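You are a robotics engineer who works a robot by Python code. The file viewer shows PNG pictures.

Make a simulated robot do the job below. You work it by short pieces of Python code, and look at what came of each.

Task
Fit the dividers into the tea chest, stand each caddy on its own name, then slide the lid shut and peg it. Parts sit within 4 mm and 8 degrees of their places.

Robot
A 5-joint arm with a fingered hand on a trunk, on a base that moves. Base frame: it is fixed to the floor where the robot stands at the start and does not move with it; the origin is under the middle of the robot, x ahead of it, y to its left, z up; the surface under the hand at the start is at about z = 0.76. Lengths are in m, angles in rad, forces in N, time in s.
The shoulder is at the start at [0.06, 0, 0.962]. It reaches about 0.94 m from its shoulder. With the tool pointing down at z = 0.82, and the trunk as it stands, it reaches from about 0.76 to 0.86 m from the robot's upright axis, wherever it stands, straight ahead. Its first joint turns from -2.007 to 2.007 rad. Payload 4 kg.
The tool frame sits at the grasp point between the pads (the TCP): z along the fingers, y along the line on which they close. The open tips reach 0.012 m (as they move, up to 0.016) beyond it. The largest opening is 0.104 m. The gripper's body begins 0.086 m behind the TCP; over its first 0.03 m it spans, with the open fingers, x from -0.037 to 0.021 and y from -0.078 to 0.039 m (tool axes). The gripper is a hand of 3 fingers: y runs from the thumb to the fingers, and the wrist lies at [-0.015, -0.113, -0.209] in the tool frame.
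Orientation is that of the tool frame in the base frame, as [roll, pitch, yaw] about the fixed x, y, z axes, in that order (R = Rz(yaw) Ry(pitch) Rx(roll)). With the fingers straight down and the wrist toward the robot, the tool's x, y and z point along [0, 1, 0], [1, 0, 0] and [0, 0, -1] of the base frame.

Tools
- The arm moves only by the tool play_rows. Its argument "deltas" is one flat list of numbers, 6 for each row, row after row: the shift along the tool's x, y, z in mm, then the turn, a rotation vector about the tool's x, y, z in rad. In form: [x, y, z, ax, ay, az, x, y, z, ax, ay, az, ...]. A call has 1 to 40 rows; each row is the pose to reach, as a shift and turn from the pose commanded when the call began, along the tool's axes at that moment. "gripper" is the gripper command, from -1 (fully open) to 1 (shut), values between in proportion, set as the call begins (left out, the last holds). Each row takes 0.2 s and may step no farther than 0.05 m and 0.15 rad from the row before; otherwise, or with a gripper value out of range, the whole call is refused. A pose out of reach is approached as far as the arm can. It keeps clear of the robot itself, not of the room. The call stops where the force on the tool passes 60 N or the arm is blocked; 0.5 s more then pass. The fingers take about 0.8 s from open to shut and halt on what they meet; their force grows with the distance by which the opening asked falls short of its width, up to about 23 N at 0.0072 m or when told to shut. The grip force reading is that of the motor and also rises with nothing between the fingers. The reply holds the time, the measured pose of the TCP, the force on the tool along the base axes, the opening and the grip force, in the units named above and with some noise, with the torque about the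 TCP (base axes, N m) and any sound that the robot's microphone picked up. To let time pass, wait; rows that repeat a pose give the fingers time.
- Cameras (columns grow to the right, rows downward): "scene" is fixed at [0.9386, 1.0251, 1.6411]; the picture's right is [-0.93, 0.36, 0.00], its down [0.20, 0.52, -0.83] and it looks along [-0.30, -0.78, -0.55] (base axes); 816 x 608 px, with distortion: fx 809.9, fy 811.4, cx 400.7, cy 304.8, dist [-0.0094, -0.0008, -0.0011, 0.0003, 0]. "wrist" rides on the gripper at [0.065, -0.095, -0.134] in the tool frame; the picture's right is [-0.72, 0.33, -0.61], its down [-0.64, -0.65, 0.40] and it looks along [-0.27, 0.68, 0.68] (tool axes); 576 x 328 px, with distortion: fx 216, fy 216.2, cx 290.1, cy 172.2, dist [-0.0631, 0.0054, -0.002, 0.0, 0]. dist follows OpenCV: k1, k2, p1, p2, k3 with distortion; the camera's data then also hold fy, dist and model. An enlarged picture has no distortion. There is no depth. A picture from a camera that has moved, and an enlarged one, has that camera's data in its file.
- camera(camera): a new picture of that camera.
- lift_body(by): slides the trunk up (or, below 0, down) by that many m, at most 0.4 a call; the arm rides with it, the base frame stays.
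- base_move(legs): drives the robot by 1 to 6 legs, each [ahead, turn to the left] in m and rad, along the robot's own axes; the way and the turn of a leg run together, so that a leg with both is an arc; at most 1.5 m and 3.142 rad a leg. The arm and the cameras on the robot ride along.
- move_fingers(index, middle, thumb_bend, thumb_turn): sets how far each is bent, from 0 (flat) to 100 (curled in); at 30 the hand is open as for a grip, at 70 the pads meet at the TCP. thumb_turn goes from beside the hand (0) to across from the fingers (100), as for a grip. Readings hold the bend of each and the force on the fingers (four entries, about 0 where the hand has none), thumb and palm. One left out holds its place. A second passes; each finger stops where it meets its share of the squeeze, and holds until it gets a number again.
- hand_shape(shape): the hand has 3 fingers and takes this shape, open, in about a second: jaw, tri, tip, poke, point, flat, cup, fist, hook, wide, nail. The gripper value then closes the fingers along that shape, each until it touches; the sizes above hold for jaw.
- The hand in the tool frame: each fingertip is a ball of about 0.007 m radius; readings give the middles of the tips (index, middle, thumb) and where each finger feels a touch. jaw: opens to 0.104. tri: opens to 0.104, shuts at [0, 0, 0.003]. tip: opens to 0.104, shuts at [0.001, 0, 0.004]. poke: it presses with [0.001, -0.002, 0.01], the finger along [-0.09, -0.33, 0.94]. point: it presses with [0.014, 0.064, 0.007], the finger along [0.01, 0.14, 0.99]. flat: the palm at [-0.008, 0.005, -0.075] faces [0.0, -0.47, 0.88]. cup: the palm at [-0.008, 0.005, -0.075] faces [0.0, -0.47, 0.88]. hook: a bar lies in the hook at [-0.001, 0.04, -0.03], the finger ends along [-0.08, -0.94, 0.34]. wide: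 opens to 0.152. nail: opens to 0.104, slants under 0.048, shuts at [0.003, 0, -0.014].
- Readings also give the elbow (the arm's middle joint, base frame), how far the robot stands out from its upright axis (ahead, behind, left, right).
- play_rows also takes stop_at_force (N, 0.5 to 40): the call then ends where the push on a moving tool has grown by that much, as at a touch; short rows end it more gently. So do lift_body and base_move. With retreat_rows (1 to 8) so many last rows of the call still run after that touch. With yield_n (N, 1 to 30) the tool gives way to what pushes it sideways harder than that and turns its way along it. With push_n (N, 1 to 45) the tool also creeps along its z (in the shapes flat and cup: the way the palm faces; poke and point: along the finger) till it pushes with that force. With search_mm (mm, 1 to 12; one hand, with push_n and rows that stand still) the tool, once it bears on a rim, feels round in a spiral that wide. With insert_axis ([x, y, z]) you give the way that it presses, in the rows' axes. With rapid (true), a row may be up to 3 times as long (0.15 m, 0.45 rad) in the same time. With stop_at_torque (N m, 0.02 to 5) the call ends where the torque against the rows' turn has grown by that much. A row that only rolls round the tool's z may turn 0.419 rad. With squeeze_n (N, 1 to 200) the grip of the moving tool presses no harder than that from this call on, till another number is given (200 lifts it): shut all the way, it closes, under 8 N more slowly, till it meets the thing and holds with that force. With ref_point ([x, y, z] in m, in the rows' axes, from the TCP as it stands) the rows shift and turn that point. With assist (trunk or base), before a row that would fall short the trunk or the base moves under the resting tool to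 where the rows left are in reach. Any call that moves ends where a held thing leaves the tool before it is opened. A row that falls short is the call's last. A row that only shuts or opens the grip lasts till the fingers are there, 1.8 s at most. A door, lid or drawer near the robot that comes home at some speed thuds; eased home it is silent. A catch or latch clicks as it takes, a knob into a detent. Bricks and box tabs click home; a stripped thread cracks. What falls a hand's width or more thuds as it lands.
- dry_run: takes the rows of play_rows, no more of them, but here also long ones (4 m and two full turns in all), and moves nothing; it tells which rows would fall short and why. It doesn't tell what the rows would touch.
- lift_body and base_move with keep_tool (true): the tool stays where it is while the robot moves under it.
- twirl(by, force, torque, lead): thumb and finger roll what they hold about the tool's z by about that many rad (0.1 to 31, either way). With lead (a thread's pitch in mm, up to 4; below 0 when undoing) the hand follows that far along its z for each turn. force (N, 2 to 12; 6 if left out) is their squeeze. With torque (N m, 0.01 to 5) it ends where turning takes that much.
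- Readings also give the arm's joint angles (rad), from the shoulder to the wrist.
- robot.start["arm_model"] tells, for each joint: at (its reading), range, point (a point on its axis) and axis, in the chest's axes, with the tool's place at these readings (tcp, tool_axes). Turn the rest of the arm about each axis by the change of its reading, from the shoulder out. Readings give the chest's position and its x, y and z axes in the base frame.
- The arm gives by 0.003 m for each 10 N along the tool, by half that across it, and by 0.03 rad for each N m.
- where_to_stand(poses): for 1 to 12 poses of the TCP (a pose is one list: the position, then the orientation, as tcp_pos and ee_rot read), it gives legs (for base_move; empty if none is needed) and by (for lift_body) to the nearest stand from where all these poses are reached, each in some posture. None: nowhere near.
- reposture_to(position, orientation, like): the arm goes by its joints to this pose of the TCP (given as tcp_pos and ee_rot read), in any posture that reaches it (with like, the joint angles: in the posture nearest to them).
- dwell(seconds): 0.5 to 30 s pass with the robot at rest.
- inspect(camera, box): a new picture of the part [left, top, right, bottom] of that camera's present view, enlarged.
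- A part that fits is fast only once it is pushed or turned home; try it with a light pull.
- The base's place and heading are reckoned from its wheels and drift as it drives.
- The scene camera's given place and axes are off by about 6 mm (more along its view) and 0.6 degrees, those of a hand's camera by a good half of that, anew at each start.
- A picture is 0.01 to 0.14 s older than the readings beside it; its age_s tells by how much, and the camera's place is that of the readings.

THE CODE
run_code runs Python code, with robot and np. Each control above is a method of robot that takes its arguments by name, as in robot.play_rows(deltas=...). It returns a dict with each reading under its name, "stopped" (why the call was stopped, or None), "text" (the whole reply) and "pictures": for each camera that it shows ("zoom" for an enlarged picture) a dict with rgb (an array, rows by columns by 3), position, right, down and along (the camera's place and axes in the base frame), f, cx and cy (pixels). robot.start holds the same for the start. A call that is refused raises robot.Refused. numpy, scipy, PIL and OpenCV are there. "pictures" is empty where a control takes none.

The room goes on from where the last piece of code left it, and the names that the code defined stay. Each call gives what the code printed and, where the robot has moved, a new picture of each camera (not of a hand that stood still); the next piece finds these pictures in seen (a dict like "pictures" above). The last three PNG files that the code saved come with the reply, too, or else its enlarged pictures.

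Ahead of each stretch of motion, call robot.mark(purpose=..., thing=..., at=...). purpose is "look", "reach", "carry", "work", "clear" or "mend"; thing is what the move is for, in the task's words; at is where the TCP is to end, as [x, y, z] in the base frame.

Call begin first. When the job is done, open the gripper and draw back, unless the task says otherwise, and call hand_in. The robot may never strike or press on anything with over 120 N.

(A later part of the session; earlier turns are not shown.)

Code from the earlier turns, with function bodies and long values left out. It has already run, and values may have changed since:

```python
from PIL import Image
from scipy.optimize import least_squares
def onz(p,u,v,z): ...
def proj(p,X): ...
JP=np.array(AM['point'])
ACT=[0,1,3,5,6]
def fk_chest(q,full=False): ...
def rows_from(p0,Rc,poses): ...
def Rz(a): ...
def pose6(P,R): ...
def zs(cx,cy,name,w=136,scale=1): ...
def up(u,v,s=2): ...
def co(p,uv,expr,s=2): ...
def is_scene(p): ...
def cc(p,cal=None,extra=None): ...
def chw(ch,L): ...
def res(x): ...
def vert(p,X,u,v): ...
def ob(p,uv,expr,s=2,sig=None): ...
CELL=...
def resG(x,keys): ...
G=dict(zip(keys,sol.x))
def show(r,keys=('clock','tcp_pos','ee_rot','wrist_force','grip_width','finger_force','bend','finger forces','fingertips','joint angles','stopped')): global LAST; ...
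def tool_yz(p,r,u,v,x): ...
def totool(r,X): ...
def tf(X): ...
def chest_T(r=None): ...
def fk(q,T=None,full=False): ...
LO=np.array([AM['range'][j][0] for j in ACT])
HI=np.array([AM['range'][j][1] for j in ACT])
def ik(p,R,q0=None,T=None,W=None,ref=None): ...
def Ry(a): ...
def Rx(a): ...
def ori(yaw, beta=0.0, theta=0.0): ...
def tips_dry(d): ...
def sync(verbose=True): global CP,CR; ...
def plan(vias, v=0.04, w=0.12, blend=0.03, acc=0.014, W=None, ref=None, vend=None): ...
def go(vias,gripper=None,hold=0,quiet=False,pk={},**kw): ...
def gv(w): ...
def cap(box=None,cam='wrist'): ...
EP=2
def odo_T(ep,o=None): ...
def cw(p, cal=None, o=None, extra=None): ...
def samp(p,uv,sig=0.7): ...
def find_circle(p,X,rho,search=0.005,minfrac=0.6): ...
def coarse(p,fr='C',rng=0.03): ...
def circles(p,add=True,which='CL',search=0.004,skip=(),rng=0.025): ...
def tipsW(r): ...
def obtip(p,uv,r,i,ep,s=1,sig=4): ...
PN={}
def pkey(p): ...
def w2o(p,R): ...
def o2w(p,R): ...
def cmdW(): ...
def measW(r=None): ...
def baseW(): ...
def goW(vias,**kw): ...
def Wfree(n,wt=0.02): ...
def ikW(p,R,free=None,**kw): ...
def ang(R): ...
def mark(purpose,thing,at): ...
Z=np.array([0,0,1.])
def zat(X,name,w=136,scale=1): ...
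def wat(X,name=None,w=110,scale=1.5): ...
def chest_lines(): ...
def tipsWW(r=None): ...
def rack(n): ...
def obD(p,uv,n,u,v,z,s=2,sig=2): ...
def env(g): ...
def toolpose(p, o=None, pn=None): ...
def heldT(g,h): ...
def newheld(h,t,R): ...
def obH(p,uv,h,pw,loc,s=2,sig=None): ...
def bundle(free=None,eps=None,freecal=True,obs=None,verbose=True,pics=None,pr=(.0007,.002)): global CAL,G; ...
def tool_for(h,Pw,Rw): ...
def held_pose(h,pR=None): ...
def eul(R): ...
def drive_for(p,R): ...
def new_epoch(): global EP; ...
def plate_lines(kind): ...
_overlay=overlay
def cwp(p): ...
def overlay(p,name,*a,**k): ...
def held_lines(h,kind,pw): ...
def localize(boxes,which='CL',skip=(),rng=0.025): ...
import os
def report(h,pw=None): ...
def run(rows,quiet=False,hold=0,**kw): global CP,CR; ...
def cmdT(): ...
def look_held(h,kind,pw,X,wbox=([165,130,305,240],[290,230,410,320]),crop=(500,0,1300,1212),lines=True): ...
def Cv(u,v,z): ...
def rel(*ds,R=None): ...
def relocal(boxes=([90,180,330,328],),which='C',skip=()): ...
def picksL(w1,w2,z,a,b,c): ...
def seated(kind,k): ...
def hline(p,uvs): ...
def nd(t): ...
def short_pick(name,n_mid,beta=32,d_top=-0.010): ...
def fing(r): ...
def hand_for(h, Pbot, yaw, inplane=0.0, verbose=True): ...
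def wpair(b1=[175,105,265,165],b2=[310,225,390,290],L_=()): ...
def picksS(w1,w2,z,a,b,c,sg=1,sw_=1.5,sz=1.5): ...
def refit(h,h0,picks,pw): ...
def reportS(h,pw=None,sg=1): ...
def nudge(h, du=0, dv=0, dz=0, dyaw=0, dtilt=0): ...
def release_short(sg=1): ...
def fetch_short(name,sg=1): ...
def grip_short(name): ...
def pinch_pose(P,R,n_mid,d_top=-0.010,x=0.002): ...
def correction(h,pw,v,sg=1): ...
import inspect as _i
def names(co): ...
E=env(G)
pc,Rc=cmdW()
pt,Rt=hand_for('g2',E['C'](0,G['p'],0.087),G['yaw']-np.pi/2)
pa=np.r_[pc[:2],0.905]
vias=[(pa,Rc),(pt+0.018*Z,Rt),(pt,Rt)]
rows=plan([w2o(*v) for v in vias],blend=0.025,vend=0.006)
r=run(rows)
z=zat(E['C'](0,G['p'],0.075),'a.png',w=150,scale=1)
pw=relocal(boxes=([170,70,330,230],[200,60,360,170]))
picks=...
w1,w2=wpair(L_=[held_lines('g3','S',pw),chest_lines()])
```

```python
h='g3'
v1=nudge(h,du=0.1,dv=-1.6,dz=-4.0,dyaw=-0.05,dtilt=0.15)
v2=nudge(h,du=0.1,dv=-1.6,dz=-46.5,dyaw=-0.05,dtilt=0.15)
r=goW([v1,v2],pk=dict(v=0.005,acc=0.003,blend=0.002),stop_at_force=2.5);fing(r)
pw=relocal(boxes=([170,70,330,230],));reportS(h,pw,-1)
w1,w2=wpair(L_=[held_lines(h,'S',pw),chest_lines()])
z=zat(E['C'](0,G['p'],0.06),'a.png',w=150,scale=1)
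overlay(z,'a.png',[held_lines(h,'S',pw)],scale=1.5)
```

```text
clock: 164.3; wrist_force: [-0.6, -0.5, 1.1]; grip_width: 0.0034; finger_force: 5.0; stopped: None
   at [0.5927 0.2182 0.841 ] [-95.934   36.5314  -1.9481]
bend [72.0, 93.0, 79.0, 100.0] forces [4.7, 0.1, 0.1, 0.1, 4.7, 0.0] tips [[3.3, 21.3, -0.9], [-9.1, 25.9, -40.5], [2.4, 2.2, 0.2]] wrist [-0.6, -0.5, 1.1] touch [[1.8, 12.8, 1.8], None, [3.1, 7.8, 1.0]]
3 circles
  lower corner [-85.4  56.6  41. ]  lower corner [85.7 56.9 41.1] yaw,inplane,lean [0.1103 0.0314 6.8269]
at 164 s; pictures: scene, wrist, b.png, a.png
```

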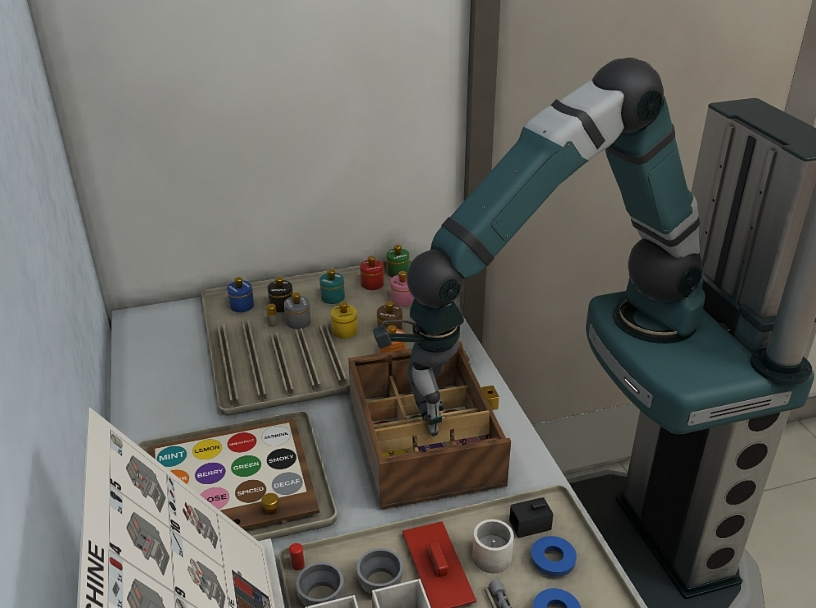

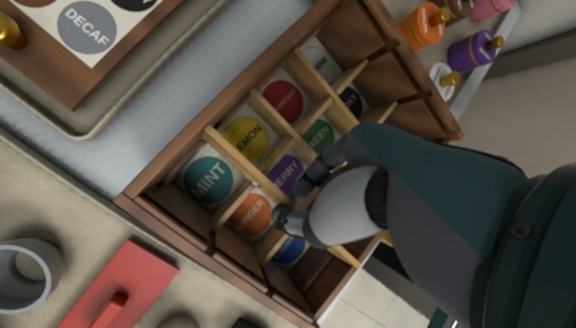

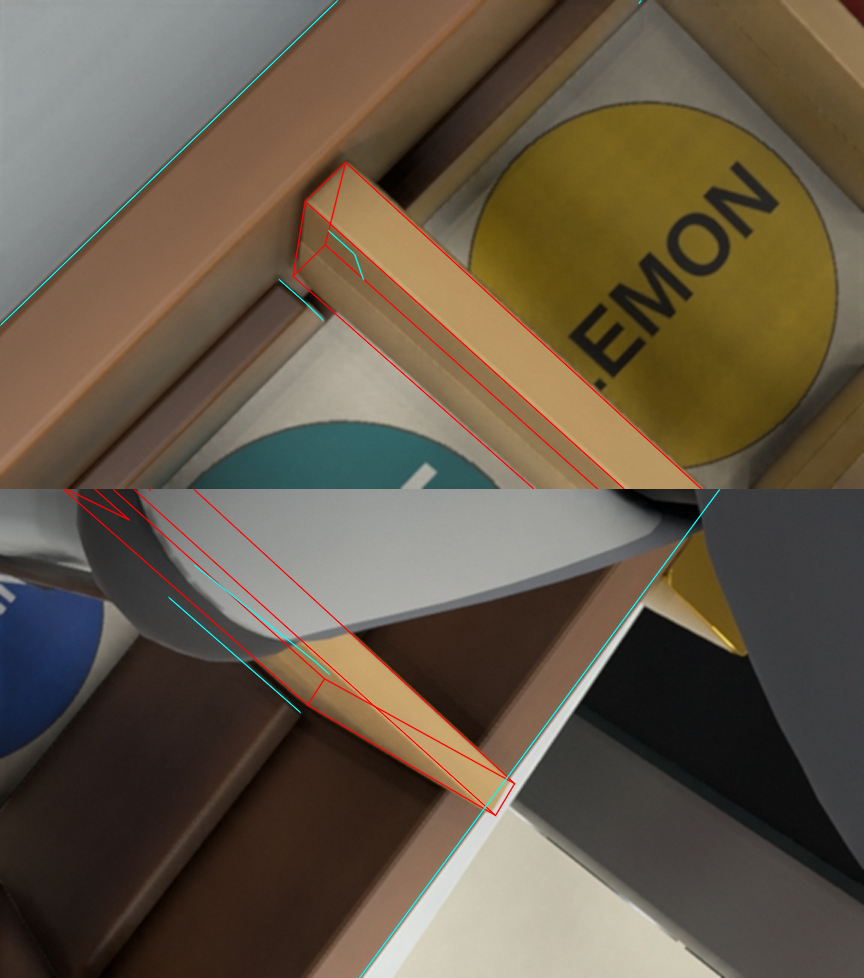

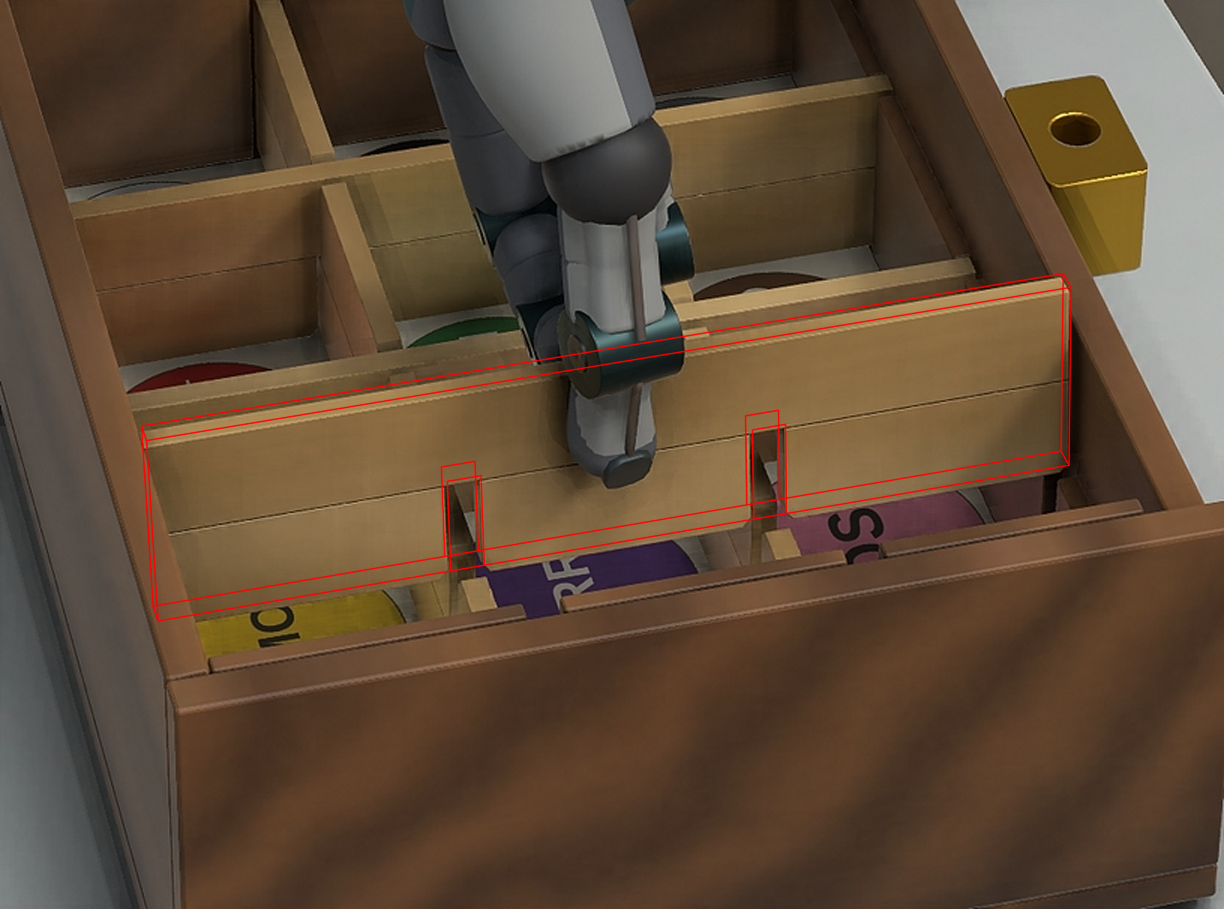

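```python
v1=nudge(h,dz=-5.0)
v2=nudge(h,dv=1.2,dz=-22)
v3=nudge(h,dv=1.9,dz=-34)
r=goW([v1,v2,v3],pk=dict(v=0.004,acc=0.003,blend=0.002),stop_at_force=2.5);fing(r)
pw=relocal(boxes=([170,70,330,230],));reportS(h,pw,-1)
w1,w2=wpair(L_=[held_lines(h,'S',pw),chest_lines()])
z=zat(E['C'](0,G['p'],0.06),'a.png',w=150,scale=1)
overlay(z,'a.png',[held_lines(h,'S',pw),seated('S',1)],scale=1.5)
```

```text
clock: 166.0; wrist_force: [-0.9, 3.2, -1.1]; grip_width: 0.0036; finger_force: 2.9; stopped: stopped in row 6: the force on the tool changed by as much as was asked; the commanded pose now lies on the row's line, as far along as the tool got
   at [0.5922 0.2207 0.8279] [-95.9913  36.4168  -2.0054]
    ["stopped in row 6: the force on the tool changed by as much as was asked; the commanded pose now lies on the row's line, as far along as the tool got"]
cmd [0.5989 0.2199 0.8288] [-2.5041  0.03   -0.0999] meas [0.599, 0.2222, 0.8279] [-2.506, 0.035, -0.097]
bend [73.0, 93.0, 79.0, 100.0] forces [1.5, 0.1, 0.1, 0.0, 4.5, 0.1] tips [[3.3, 19.6, -1.4], [-9.1, 25.9, -40.5], [4.5, 1.1, -0.3]] wrist [-0.9, 3.2, -1.1] touch [[3.7, 12.5, 1.7], None, [4.9, 7.3, 0.3]]
4 circles
  lower corner [-85.8  57.7  27.2]  lower corner [85.2 58.2 26.9] yaw,inplane,lean [ 0.1629 -0.1012  6.8157]
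at 166 s; pictures: scene, wrist, b.png, a.png
```

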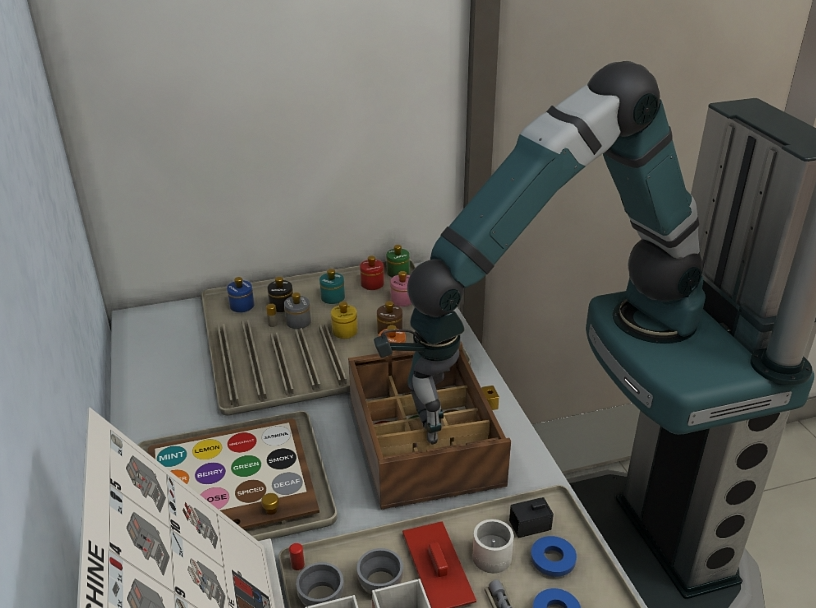

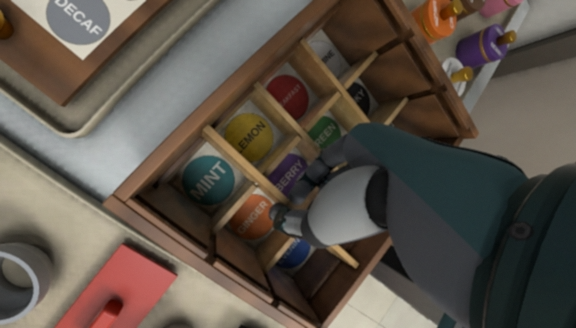

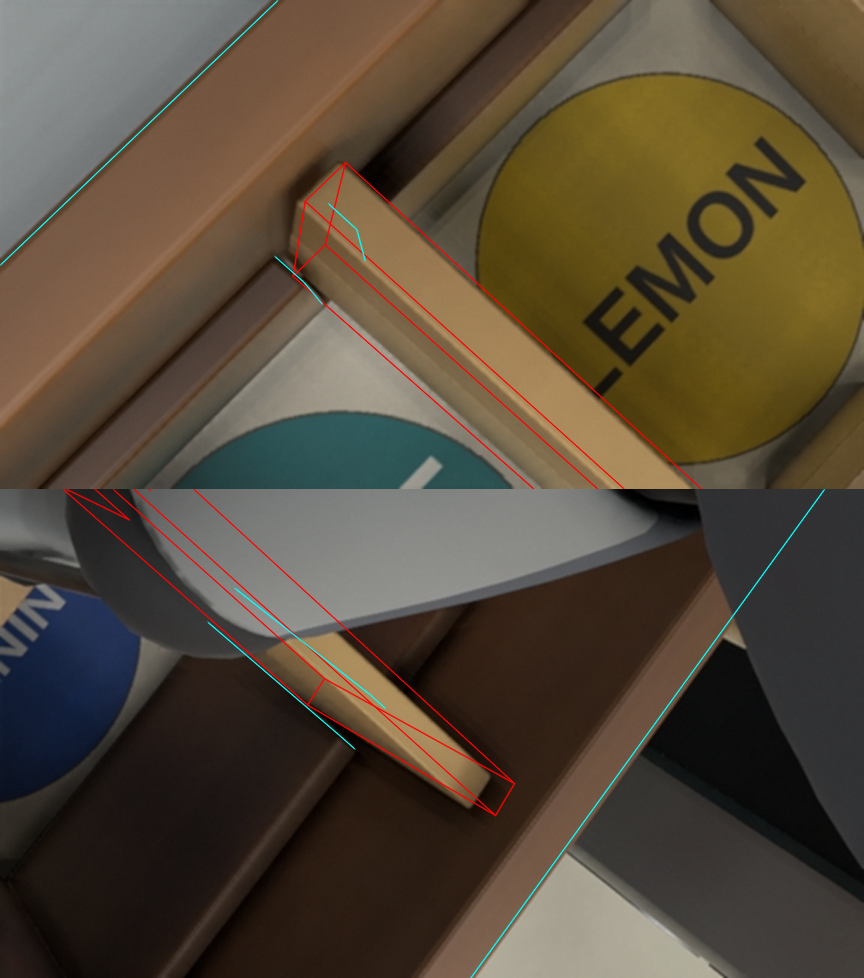

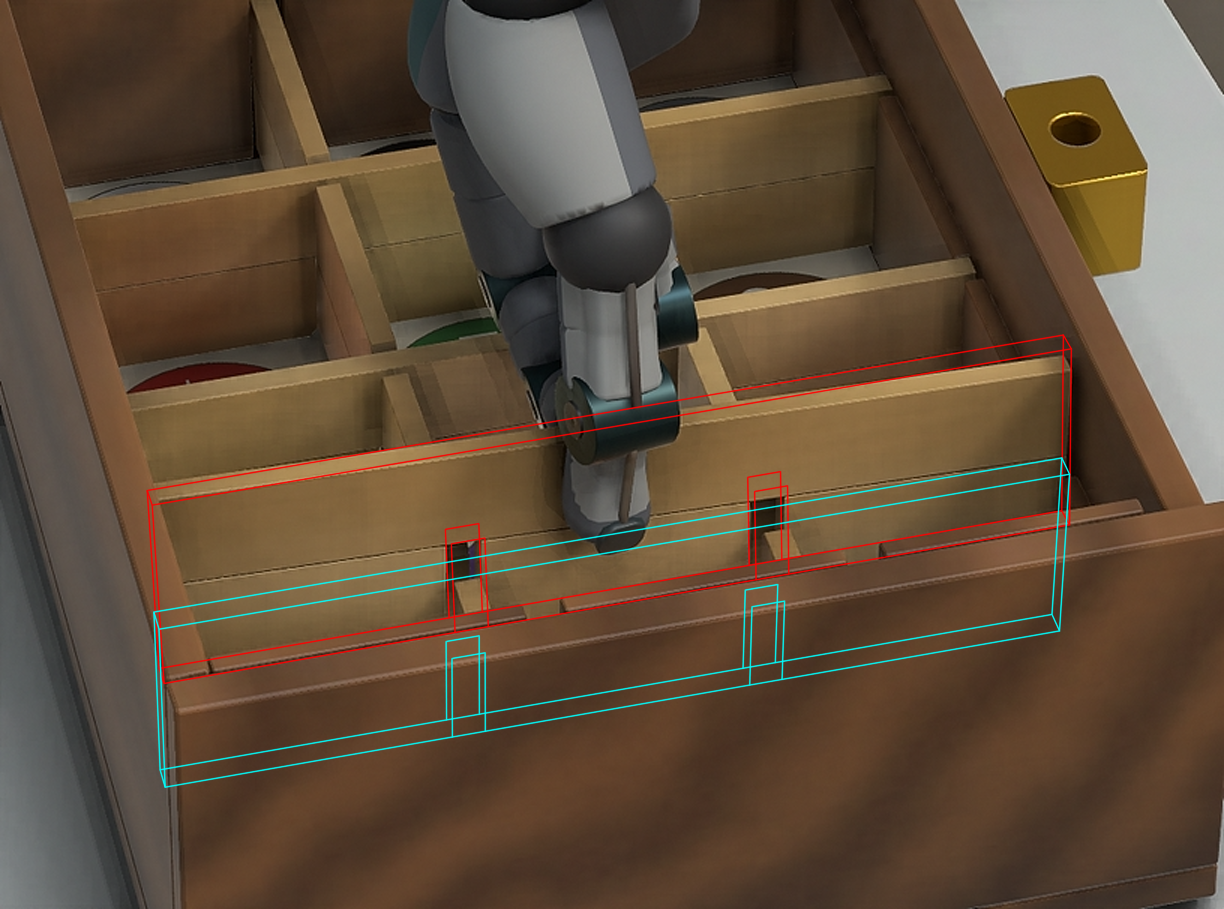

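```python
v1=nudge(h,dv=1.8,dz=-1.5,dtilt=-0.6)
v2=nudge(h,dv=2.3,dz=-20,dtilt=-0.6)
r=goW([v1,v2],pk=dict(v=0.004,acc=0.002,blend=0.001),stop_at_force=4);fing(r)
pw=relocal(boxes=([170,70,330,230],));reportS(h,pw,-1)
w1,w2=wpair(L_=[held_lines(h,'S',pw),chest_lines()])
z=zat(E['C'](0,G['p'],0.06),'a.png',w=150,scale=1)
overlay(z,'a.png',[held_lines(h,'S',pw),seated('S',1)],scale=1.5)
```

```text
clock: 167.9; wrist_force: [-0.2, 1.0, 0.6]; grip_width: 0.0056; finger_force: 4.3; stopped: stopped in row 7: the force on the tool changed by as much as was asked; the commanded pose now lies on the row's line, as far along as the tool got
   at [0.5923 0.2222 0.8148] [-95.934   36.2449  -2.4064]
    ["stopped in row 7: the force on the tool changed by as much as was asked; the commanded pose now lies on the row's line, as far along as the tool got"]
cmd [0.5996 0.2223 0.8146] [-2.5074  0.0404 -0.1002] meas [0.5991, 0.2237, 0.8148] [-2.509, 0.042, -0.096]
bend [73.0, 93.0, 79.0, 100.0] forces [4.8, 0.0, 0.1, 0.0, 3.3, 0.0] tips [[3.3, 19.6, -1.4], [-9.1, 25.9, -40.5], [11.0, 1.6, 0.1]] wrist [-0.2, 1.0, 0.6] touch [[7.1, 13.0, 2.5], None, [12.0, 7.8, -0.6]]
4 circles
  lower corner [-86.1  59.4  14.1]  lower corner [84.9 60.1 12.6] yaw,inplane,lean [ 0.2302 -0.5048  6.5804]
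at 168 s; pictures: scene, wrist, b.png, a.png
```

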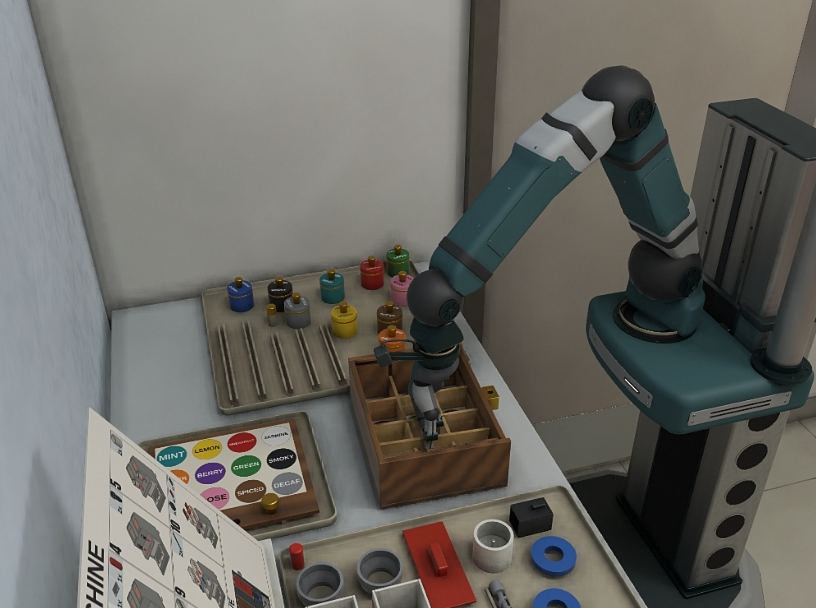

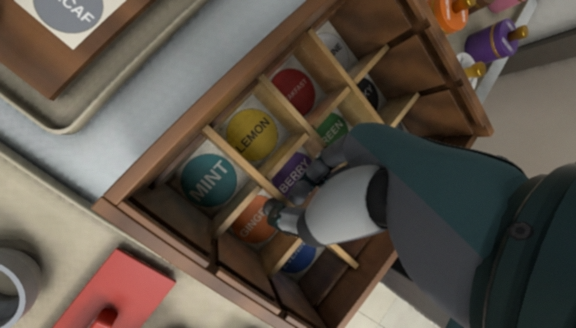

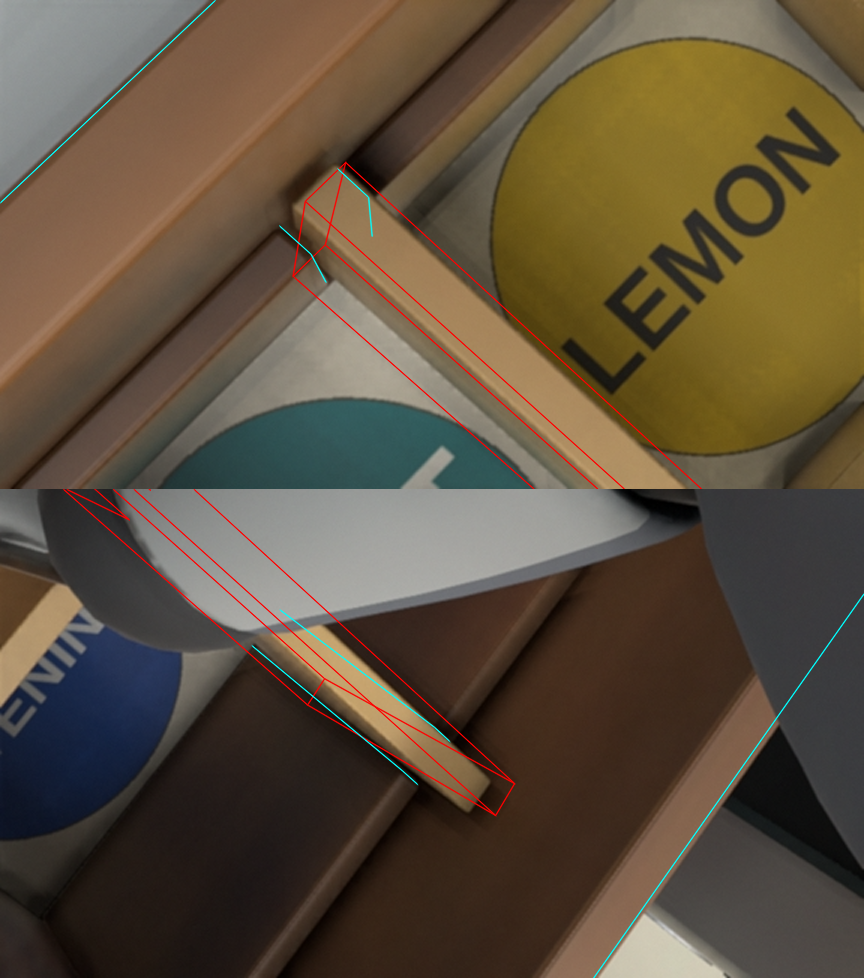

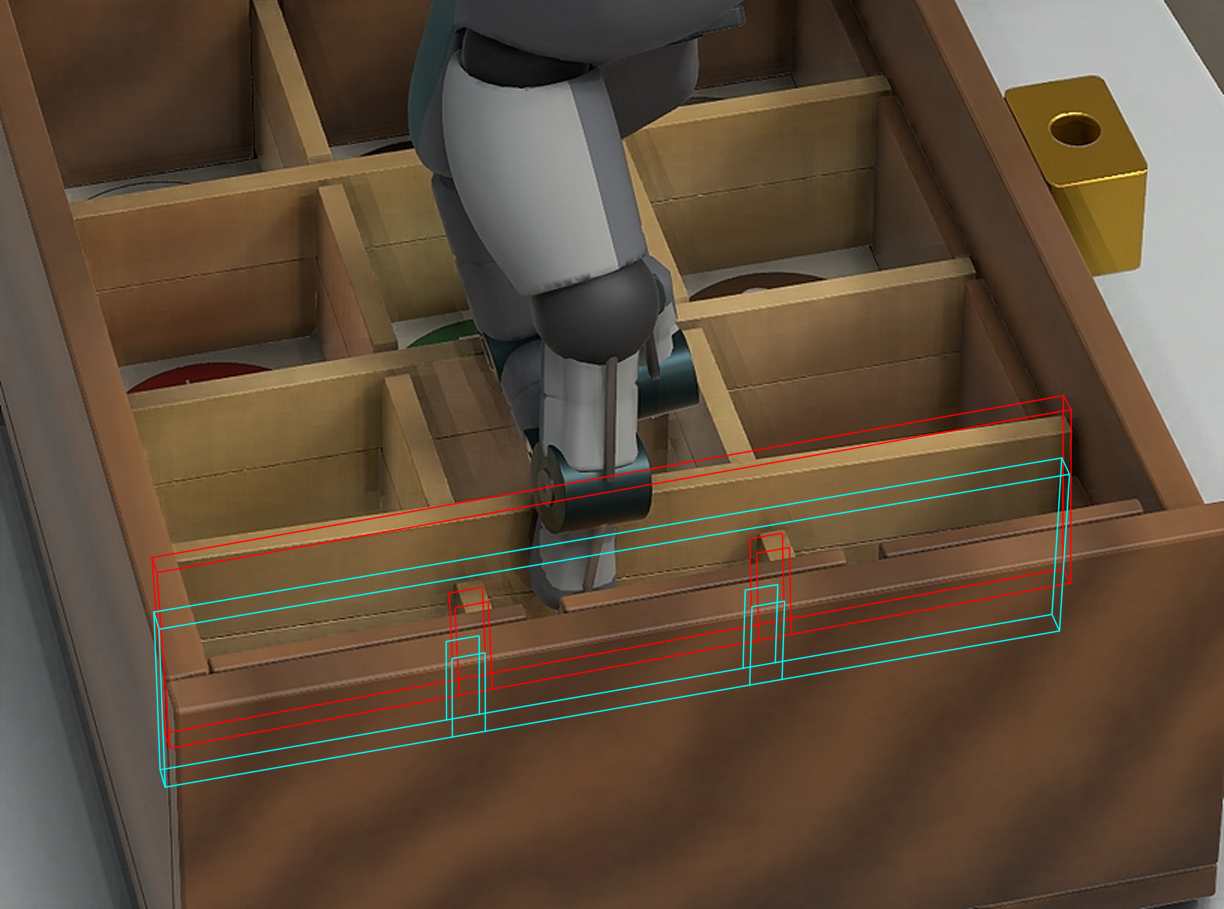

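```python
pc,Rc=cmdW()
r=goW([(pc-0.010*Z,Rc)],pk=dict(v=0.003,acc=0.002),stop_at_force=3);fing(r)
release_short(-1)
pw=cap()
z=zat(E['C'](0,G['p'],0.06),'a.png',w=150,scale=1)
overlay(z,'a.png',[seated('S',1)],scale=1.5)
```

```text
clock: 168.9; wrist_force: [0.6, 1.7, 1.5]; grip_width: 0.0047; finger_force: 6.1; stopped: stopped in row 2: the force on the tool changed by as much as was asked; the commanded pose now lies on the row's line, as far along as the tool got
   at [0.5916 0.2217 0.8145] [-95.9913  36.3595  -2.2918]
    ["stopped in row 2: the force on the tool changed by as much as was asked; the commanded pose now lies on the row's line, as far along as the tool got"]
cmd [0.599  0.2225 0.8144] [-2.5073  0.0404 -0.1002] meas [0.5984, 0.2232, 0.8145] [-2.507, 0.04, -0.097]
bend [73.0, 93.0, 80.0, 100.0] forces [7.7, 0.0, 0.0, 0.0, 4.3, 0.0] tips [[3.3, 19.6, -1.4], [-9.1, 25.9, -40.5], [11.8, 2.2, -0.4]] wrist [0.6, 1.7, 1.5] touch [[5.8, 12.7, 2.2], None, [10.2, 7.8, -0.5]]
clock: 170.0
bend [73.0, 93.0, 43.0, 97.0] forces [2.3, 0.1, 0.1, 0.0, 0.0, 0.0] tips [[3.4, 19.7, -1.7], [-9.1, 25.9, -40.5], [8.4, -23.1, -12.6]] wrist [0.8, 1.8, 1.5] touch [[3.2, 62.7, 4.7], None, None]
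at 170 s; pictures: scene, wrist, a.png
```

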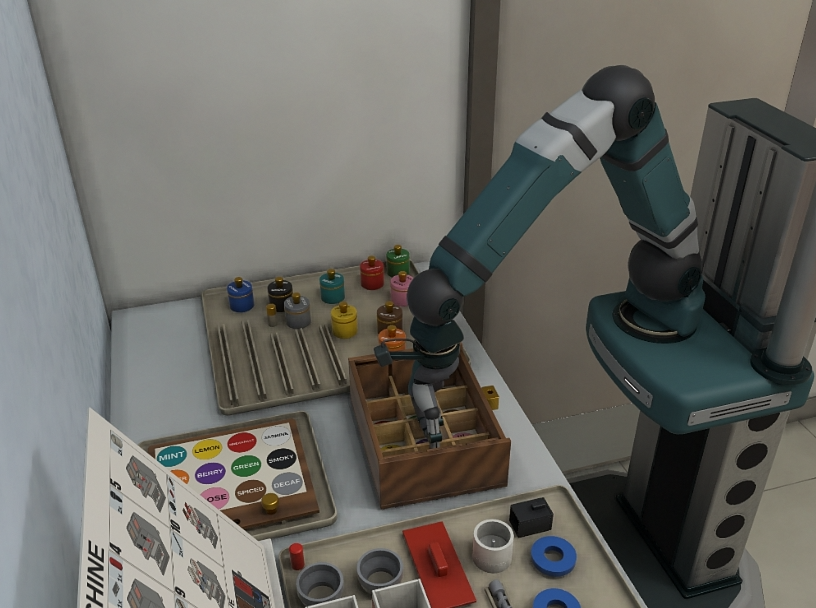

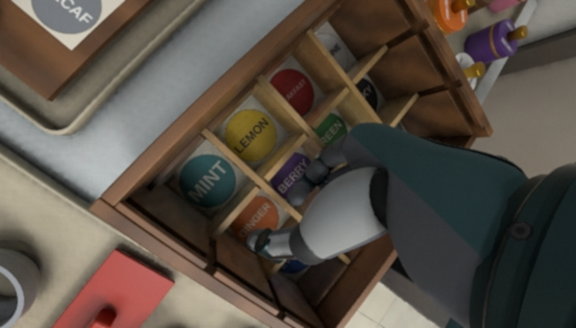

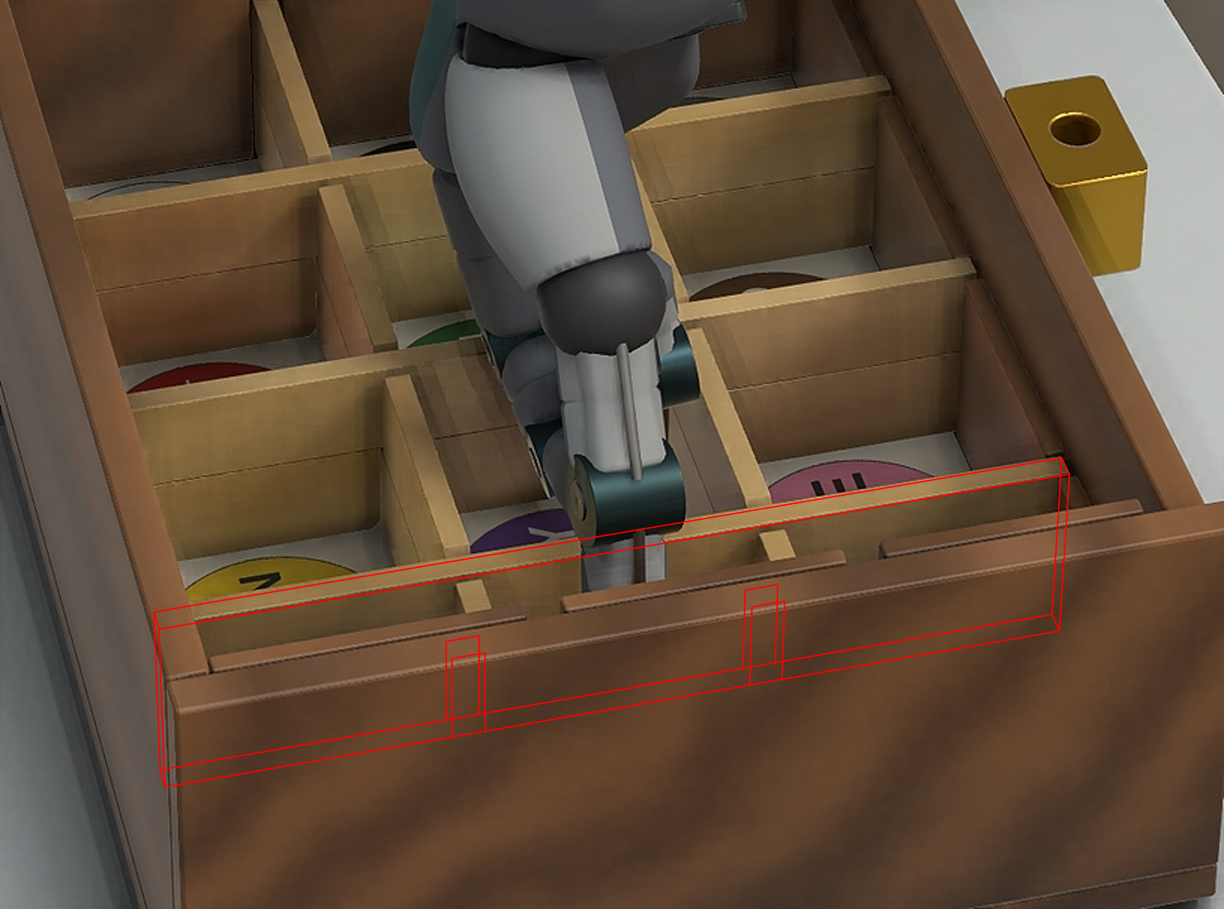

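```python
def shoulderW():
    c,A=chest_T();return o2w(c+A@JP[1],A)[0]
def down_pose(X,ref,beta=0.,theta=0.):
    # hand pose with the tool point ref at X and these leans; the yaw follows from the five joints
    X=np.array(X,float);ref=np.array(ref,float);sh=shoulderW();yaw=np.arctan2(*(X-sh)[1::-1])
    Ro,t=odo_T(EP);q=np.array(LAST['joint angles'],float);q[6]=0.;q[0]=-(yaw-baseW()[1]);q[1],q[3],q[5]=0.4,1.6,0.3
    up_=ori(0,np.radians(beta),np.radians(theta)).T@Z
    def f(x_):
        qq=q.copy();qq[ACT]=x_;p,R=o2w(*fk(qq));return np.r_[(p+R@ref-X)*100,R.T@Z-up_]
    s=least_squares(f,q[ACT],bounds=(LO,HI));q[ACT]=s.x;p,R=o2w(*fk(q));return p,R,q,np.abs(s.fun).max()
KREF=np.array([-0.0025,0.0009,0.0035])
def knob(n): return np.array([G[n+'x'],G[n+'y'],G['kz']])
pb,Rb,qb,e=down_pose(knob('berry')-0.0055*Z,KREF);print(pb,ang(Rb),qb,e)
pc,Rc=cmdW()
mark('clear','short divider',pc+0.085*Z)
vias=[(pc+Cv(0,0.001,0.004),Rc),(pc+0.10*Z,Rc),(pb+0.10*Z,Rb),(pb+0.065*Z,Rb)]
rows=plan([w2o(*v) for v in vias],blend=0.025,vend=0.01)
for p_,R_,q_ in rows: print(np.round(o2w(p_,R_)[0],3),np.round(ang(o2w(p_,R_)[1]),1),np.round(q_,2))
```

```text
[ 0.4578 -0.1258  0.8255] [-39.8625   0.      -0.    ] [ 0.6085  0.0187  0.      2.4951  0.     -0.0178  0.0001] 1.8803716727390114e-12
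[0.592 0.222 0.828] [-96.2  36.3  -2.3] [-0.25  0.35  0.    1.93  0.    0.9   1.84]
[0.592 0.222 0.855] [-96.2  36.3  -2.3] [-0.25  0.31  0.    1.9   0.    0.97  1.84]
[0.592 0.221 0.892] [-96.2  36.3  -2.3] [-0.25  0.26  0.    1.86  0.    1.07  1.84]
[0.586 0.205 0.914] [-93.7  36.6  -1.8] [-0.22  0.2   0.    1.86  0.    1.11  1.76]
[0.573 0.171 0.916] [-88.3  37.    0.1] [-0.13  0.15  0.    1.93  0.    1.06  1.59]
[0.559 0.136 0.917] [-82.6  36.5   3.1] [-0.05  0.09  0.    2.01  0.    0.99  1.4 ]
[0.546 0.101 0.918] [-76.6  34.5   6.5] [0.05 0.02 0.   2.08 0.   0.92 1.21]
[0.532 0.067 0.919] [-70.1  30.8   9.7] [ 0.14 -0.04  0.    2.15  0.    0.83  1.01]
[0.519 0.032 0.92 ] [-63.4  25.5  11.8] [ 0.23 -0.09  0.    2.21  0.    0.74  0.81]
[ 0.505 -0.003  0.922] [-56.7  19.2  12.2] [ 0.32 -0.14  0.    2.26  0.    0.64  0.62]
[ 0.492 -0.038  0.923] [-50.6  12.7  10.7] [ 0.4  -0.18  0.    2.31  0.    0.55  0.43]
[ 0.478 -0.072  0.924] [-45.5   6.8   7.4] [ 0.49 -0.2   0.    2.34  0.    0.46  0.25]
[ 0.466 -0.106  0.925] [-41.7   2.2   3. ] [ 0.56 -0.21  0.    2.36  0.    0.38  0.09]
[ 0.458 -0.124  0.917] [-40.    0.2   0.3] [ 0.6  -0.19  0.    2.38  0.    0.31  0.01]
[ 0.458 -0.126  0.9  ] [-39.9  -0.   -0. ] [ 0.61 -0.16  0.    2.41  0.    0.25  0.  ]
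[ 0.458 -0.126  0.89 ] [-39.9  -0.   -0. ] [ 0.61 -0.14  0.    2.42  0.    0.22  0.  ]
at 170 s; pictures: none, as the robot has not moved
```

```python
r=run(rows[:3],quiet=True) if False else None
mark('reach','berry caddy',pb)
r=run(rows)
r=robot.hand_shape(shape='jaw');show(r,('clock','bend','fingertips','grip_width'))
pw=cap()
def ring(X,rad,n=24):
    a=np.linspace(0,2*np.pi,n+1);P=np.array(X)+rad*np.stack([np.cos(a),np.sin(a),0*a],1);return np.stack([P[:-1],P[1:]],1)
def caddy_lines(K,Rm=np.eye(3)):
    L=np.concatenate([ring([0,0,0],0.007),ring([0,0,-0.018],0.0232),ring([0,0,-0.062],0.0232)]);return L@Rm.T+K
w=wat(knob('berry')-0.02*Z,None,w=130);overlay(w,'b.png',[caddy_lines(knob('berry'))],scale=1.5)
z=zat(E['C'](0,0,0.04),'a.png',w=170,scale=1);overlay(z,'a.png',[seated('S',k) for k in(-1,0,1)]+[seated('L',k) for k in(-.5,.5)],scale=1.5)
```

```text
clock: 173.7; wrist_force: [-0.2, 0.4, 0.4]; grip_width: 0.0195; finger_force: 0.1; stopped: None
   at [ 0.4573 -0.1278  0.8902] [-39.8987   0.2058  -0.1146]
clock: 174.6; bend: [33.0, 36.0, 35.0, 98.0]; fingertips: [[0.0061, 0.055, 0.0041], [-0.0111, 0.0522, 0.0038], [-0.0005, -0.0567, 0.0021]]; grip_width: 0.0915
at 175 s; pictures: scene, wrist, b.png, a.png
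```

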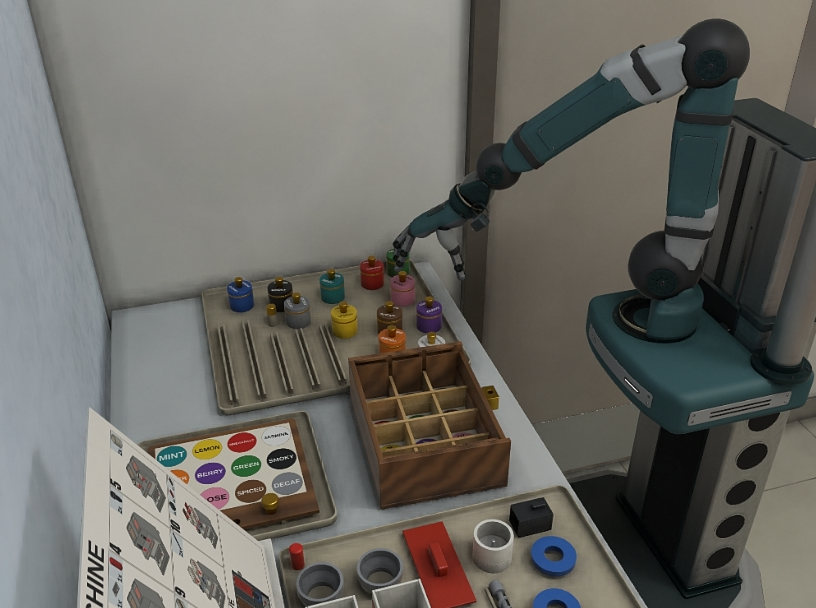

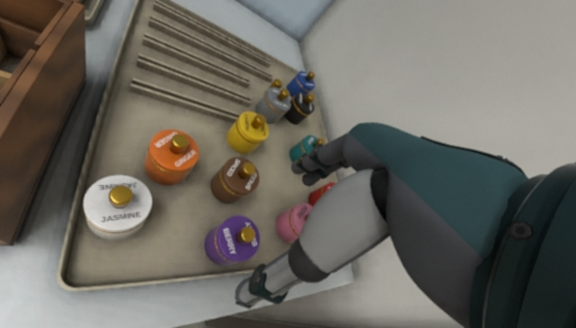

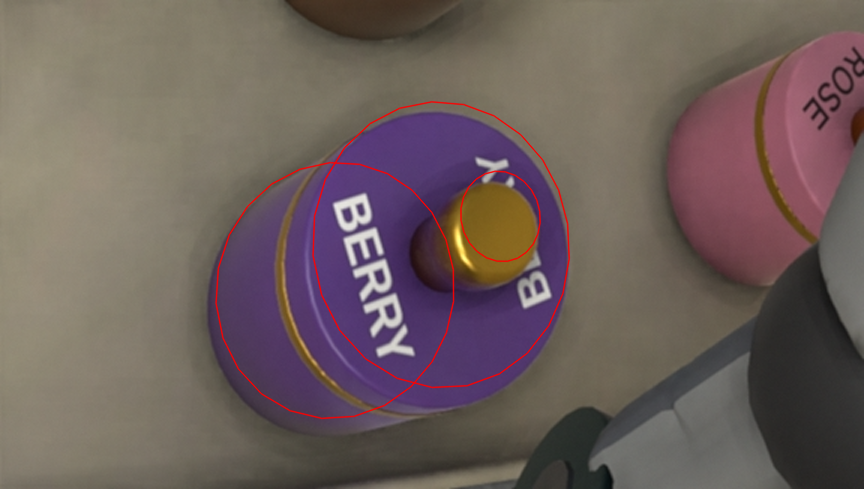

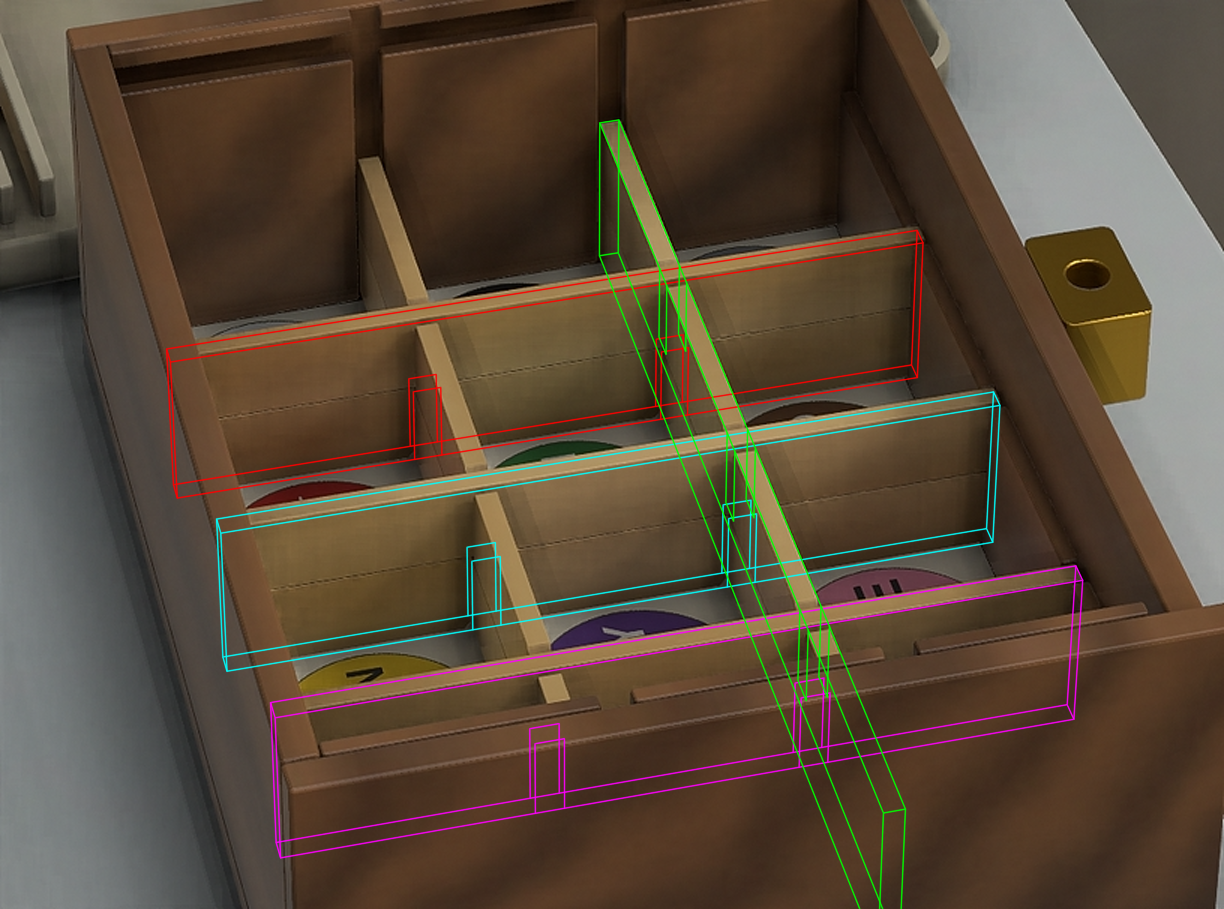

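```python
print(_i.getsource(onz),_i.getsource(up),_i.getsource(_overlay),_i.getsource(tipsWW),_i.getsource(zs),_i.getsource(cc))
X=onz(cw(w),*up(496,231,1.5),G['kz']) if len(_i.signature(onz).parameters)==4 else onz(cw(w),up(496,231,1.5),G['kz'])
print(X,knob('berry'),'tool',toolpose(w)[0],cmdW()[0],measW()[0],o2w(*fk(np.array(LAST['joint angles'])))[0])
NAMES=list(CELL)
ims=[]
for n in ['jasmine','ginger','spiced','lemon']:
    w_=wat(knob(n)-0.02*Z,None,w=110);overlay(w_,'t.png',[caddy_lines(knob(n))],scale=1);ims.append(np.array(Image.open('t.png')))
os.remove('t.png');Image.fromarray(np.vstack([np.hstack(ims[:2]),np.hstack(ims[2:])])).save('b.png')
z=zat(knob('spiced')*0.5+knob('mint')*0.5,'a.png',w=240,scale=1);overlay(z,'a.png',[np.concatenate([caddy_lines(knob(n))[:48] for n in NAMES])],scale=1.8)
```

```text
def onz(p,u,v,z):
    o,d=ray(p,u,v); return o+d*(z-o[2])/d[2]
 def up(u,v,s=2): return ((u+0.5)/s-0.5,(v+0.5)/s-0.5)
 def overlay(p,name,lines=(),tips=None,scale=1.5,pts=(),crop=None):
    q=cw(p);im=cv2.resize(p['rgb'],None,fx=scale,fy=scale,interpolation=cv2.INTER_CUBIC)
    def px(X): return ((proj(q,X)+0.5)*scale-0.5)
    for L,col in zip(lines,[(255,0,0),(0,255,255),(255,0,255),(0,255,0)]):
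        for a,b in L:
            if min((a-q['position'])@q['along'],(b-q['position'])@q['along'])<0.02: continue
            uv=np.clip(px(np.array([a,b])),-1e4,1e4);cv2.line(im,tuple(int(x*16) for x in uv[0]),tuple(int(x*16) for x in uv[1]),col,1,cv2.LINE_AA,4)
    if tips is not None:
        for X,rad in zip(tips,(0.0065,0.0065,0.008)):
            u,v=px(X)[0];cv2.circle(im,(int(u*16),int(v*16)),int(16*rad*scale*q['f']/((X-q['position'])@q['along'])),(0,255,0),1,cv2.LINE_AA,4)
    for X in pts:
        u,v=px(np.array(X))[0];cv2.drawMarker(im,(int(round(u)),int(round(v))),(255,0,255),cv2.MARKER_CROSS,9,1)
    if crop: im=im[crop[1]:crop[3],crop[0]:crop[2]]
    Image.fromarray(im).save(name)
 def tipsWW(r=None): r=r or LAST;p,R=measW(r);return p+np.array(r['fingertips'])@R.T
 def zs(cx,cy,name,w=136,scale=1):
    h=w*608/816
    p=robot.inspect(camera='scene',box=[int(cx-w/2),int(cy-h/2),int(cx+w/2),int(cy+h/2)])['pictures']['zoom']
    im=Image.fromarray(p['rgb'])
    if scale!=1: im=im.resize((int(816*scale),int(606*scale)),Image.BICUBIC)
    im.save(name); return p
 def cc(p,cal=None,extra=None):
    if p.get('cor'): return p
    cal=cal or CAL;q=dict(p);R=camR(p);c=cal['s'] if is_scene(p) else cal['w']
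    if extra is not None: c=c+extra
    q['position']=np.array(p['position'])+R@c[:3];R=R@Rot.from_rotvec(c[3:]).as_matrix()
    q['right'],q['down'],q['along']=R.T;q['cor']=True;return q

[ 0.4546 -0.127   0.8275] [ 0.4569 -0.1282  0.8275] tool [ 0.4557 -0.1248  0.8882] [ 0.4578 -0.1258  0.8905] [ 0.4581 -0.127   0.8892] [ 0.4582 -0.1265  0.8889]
at 175 s; pictures: b.png, a.png
```

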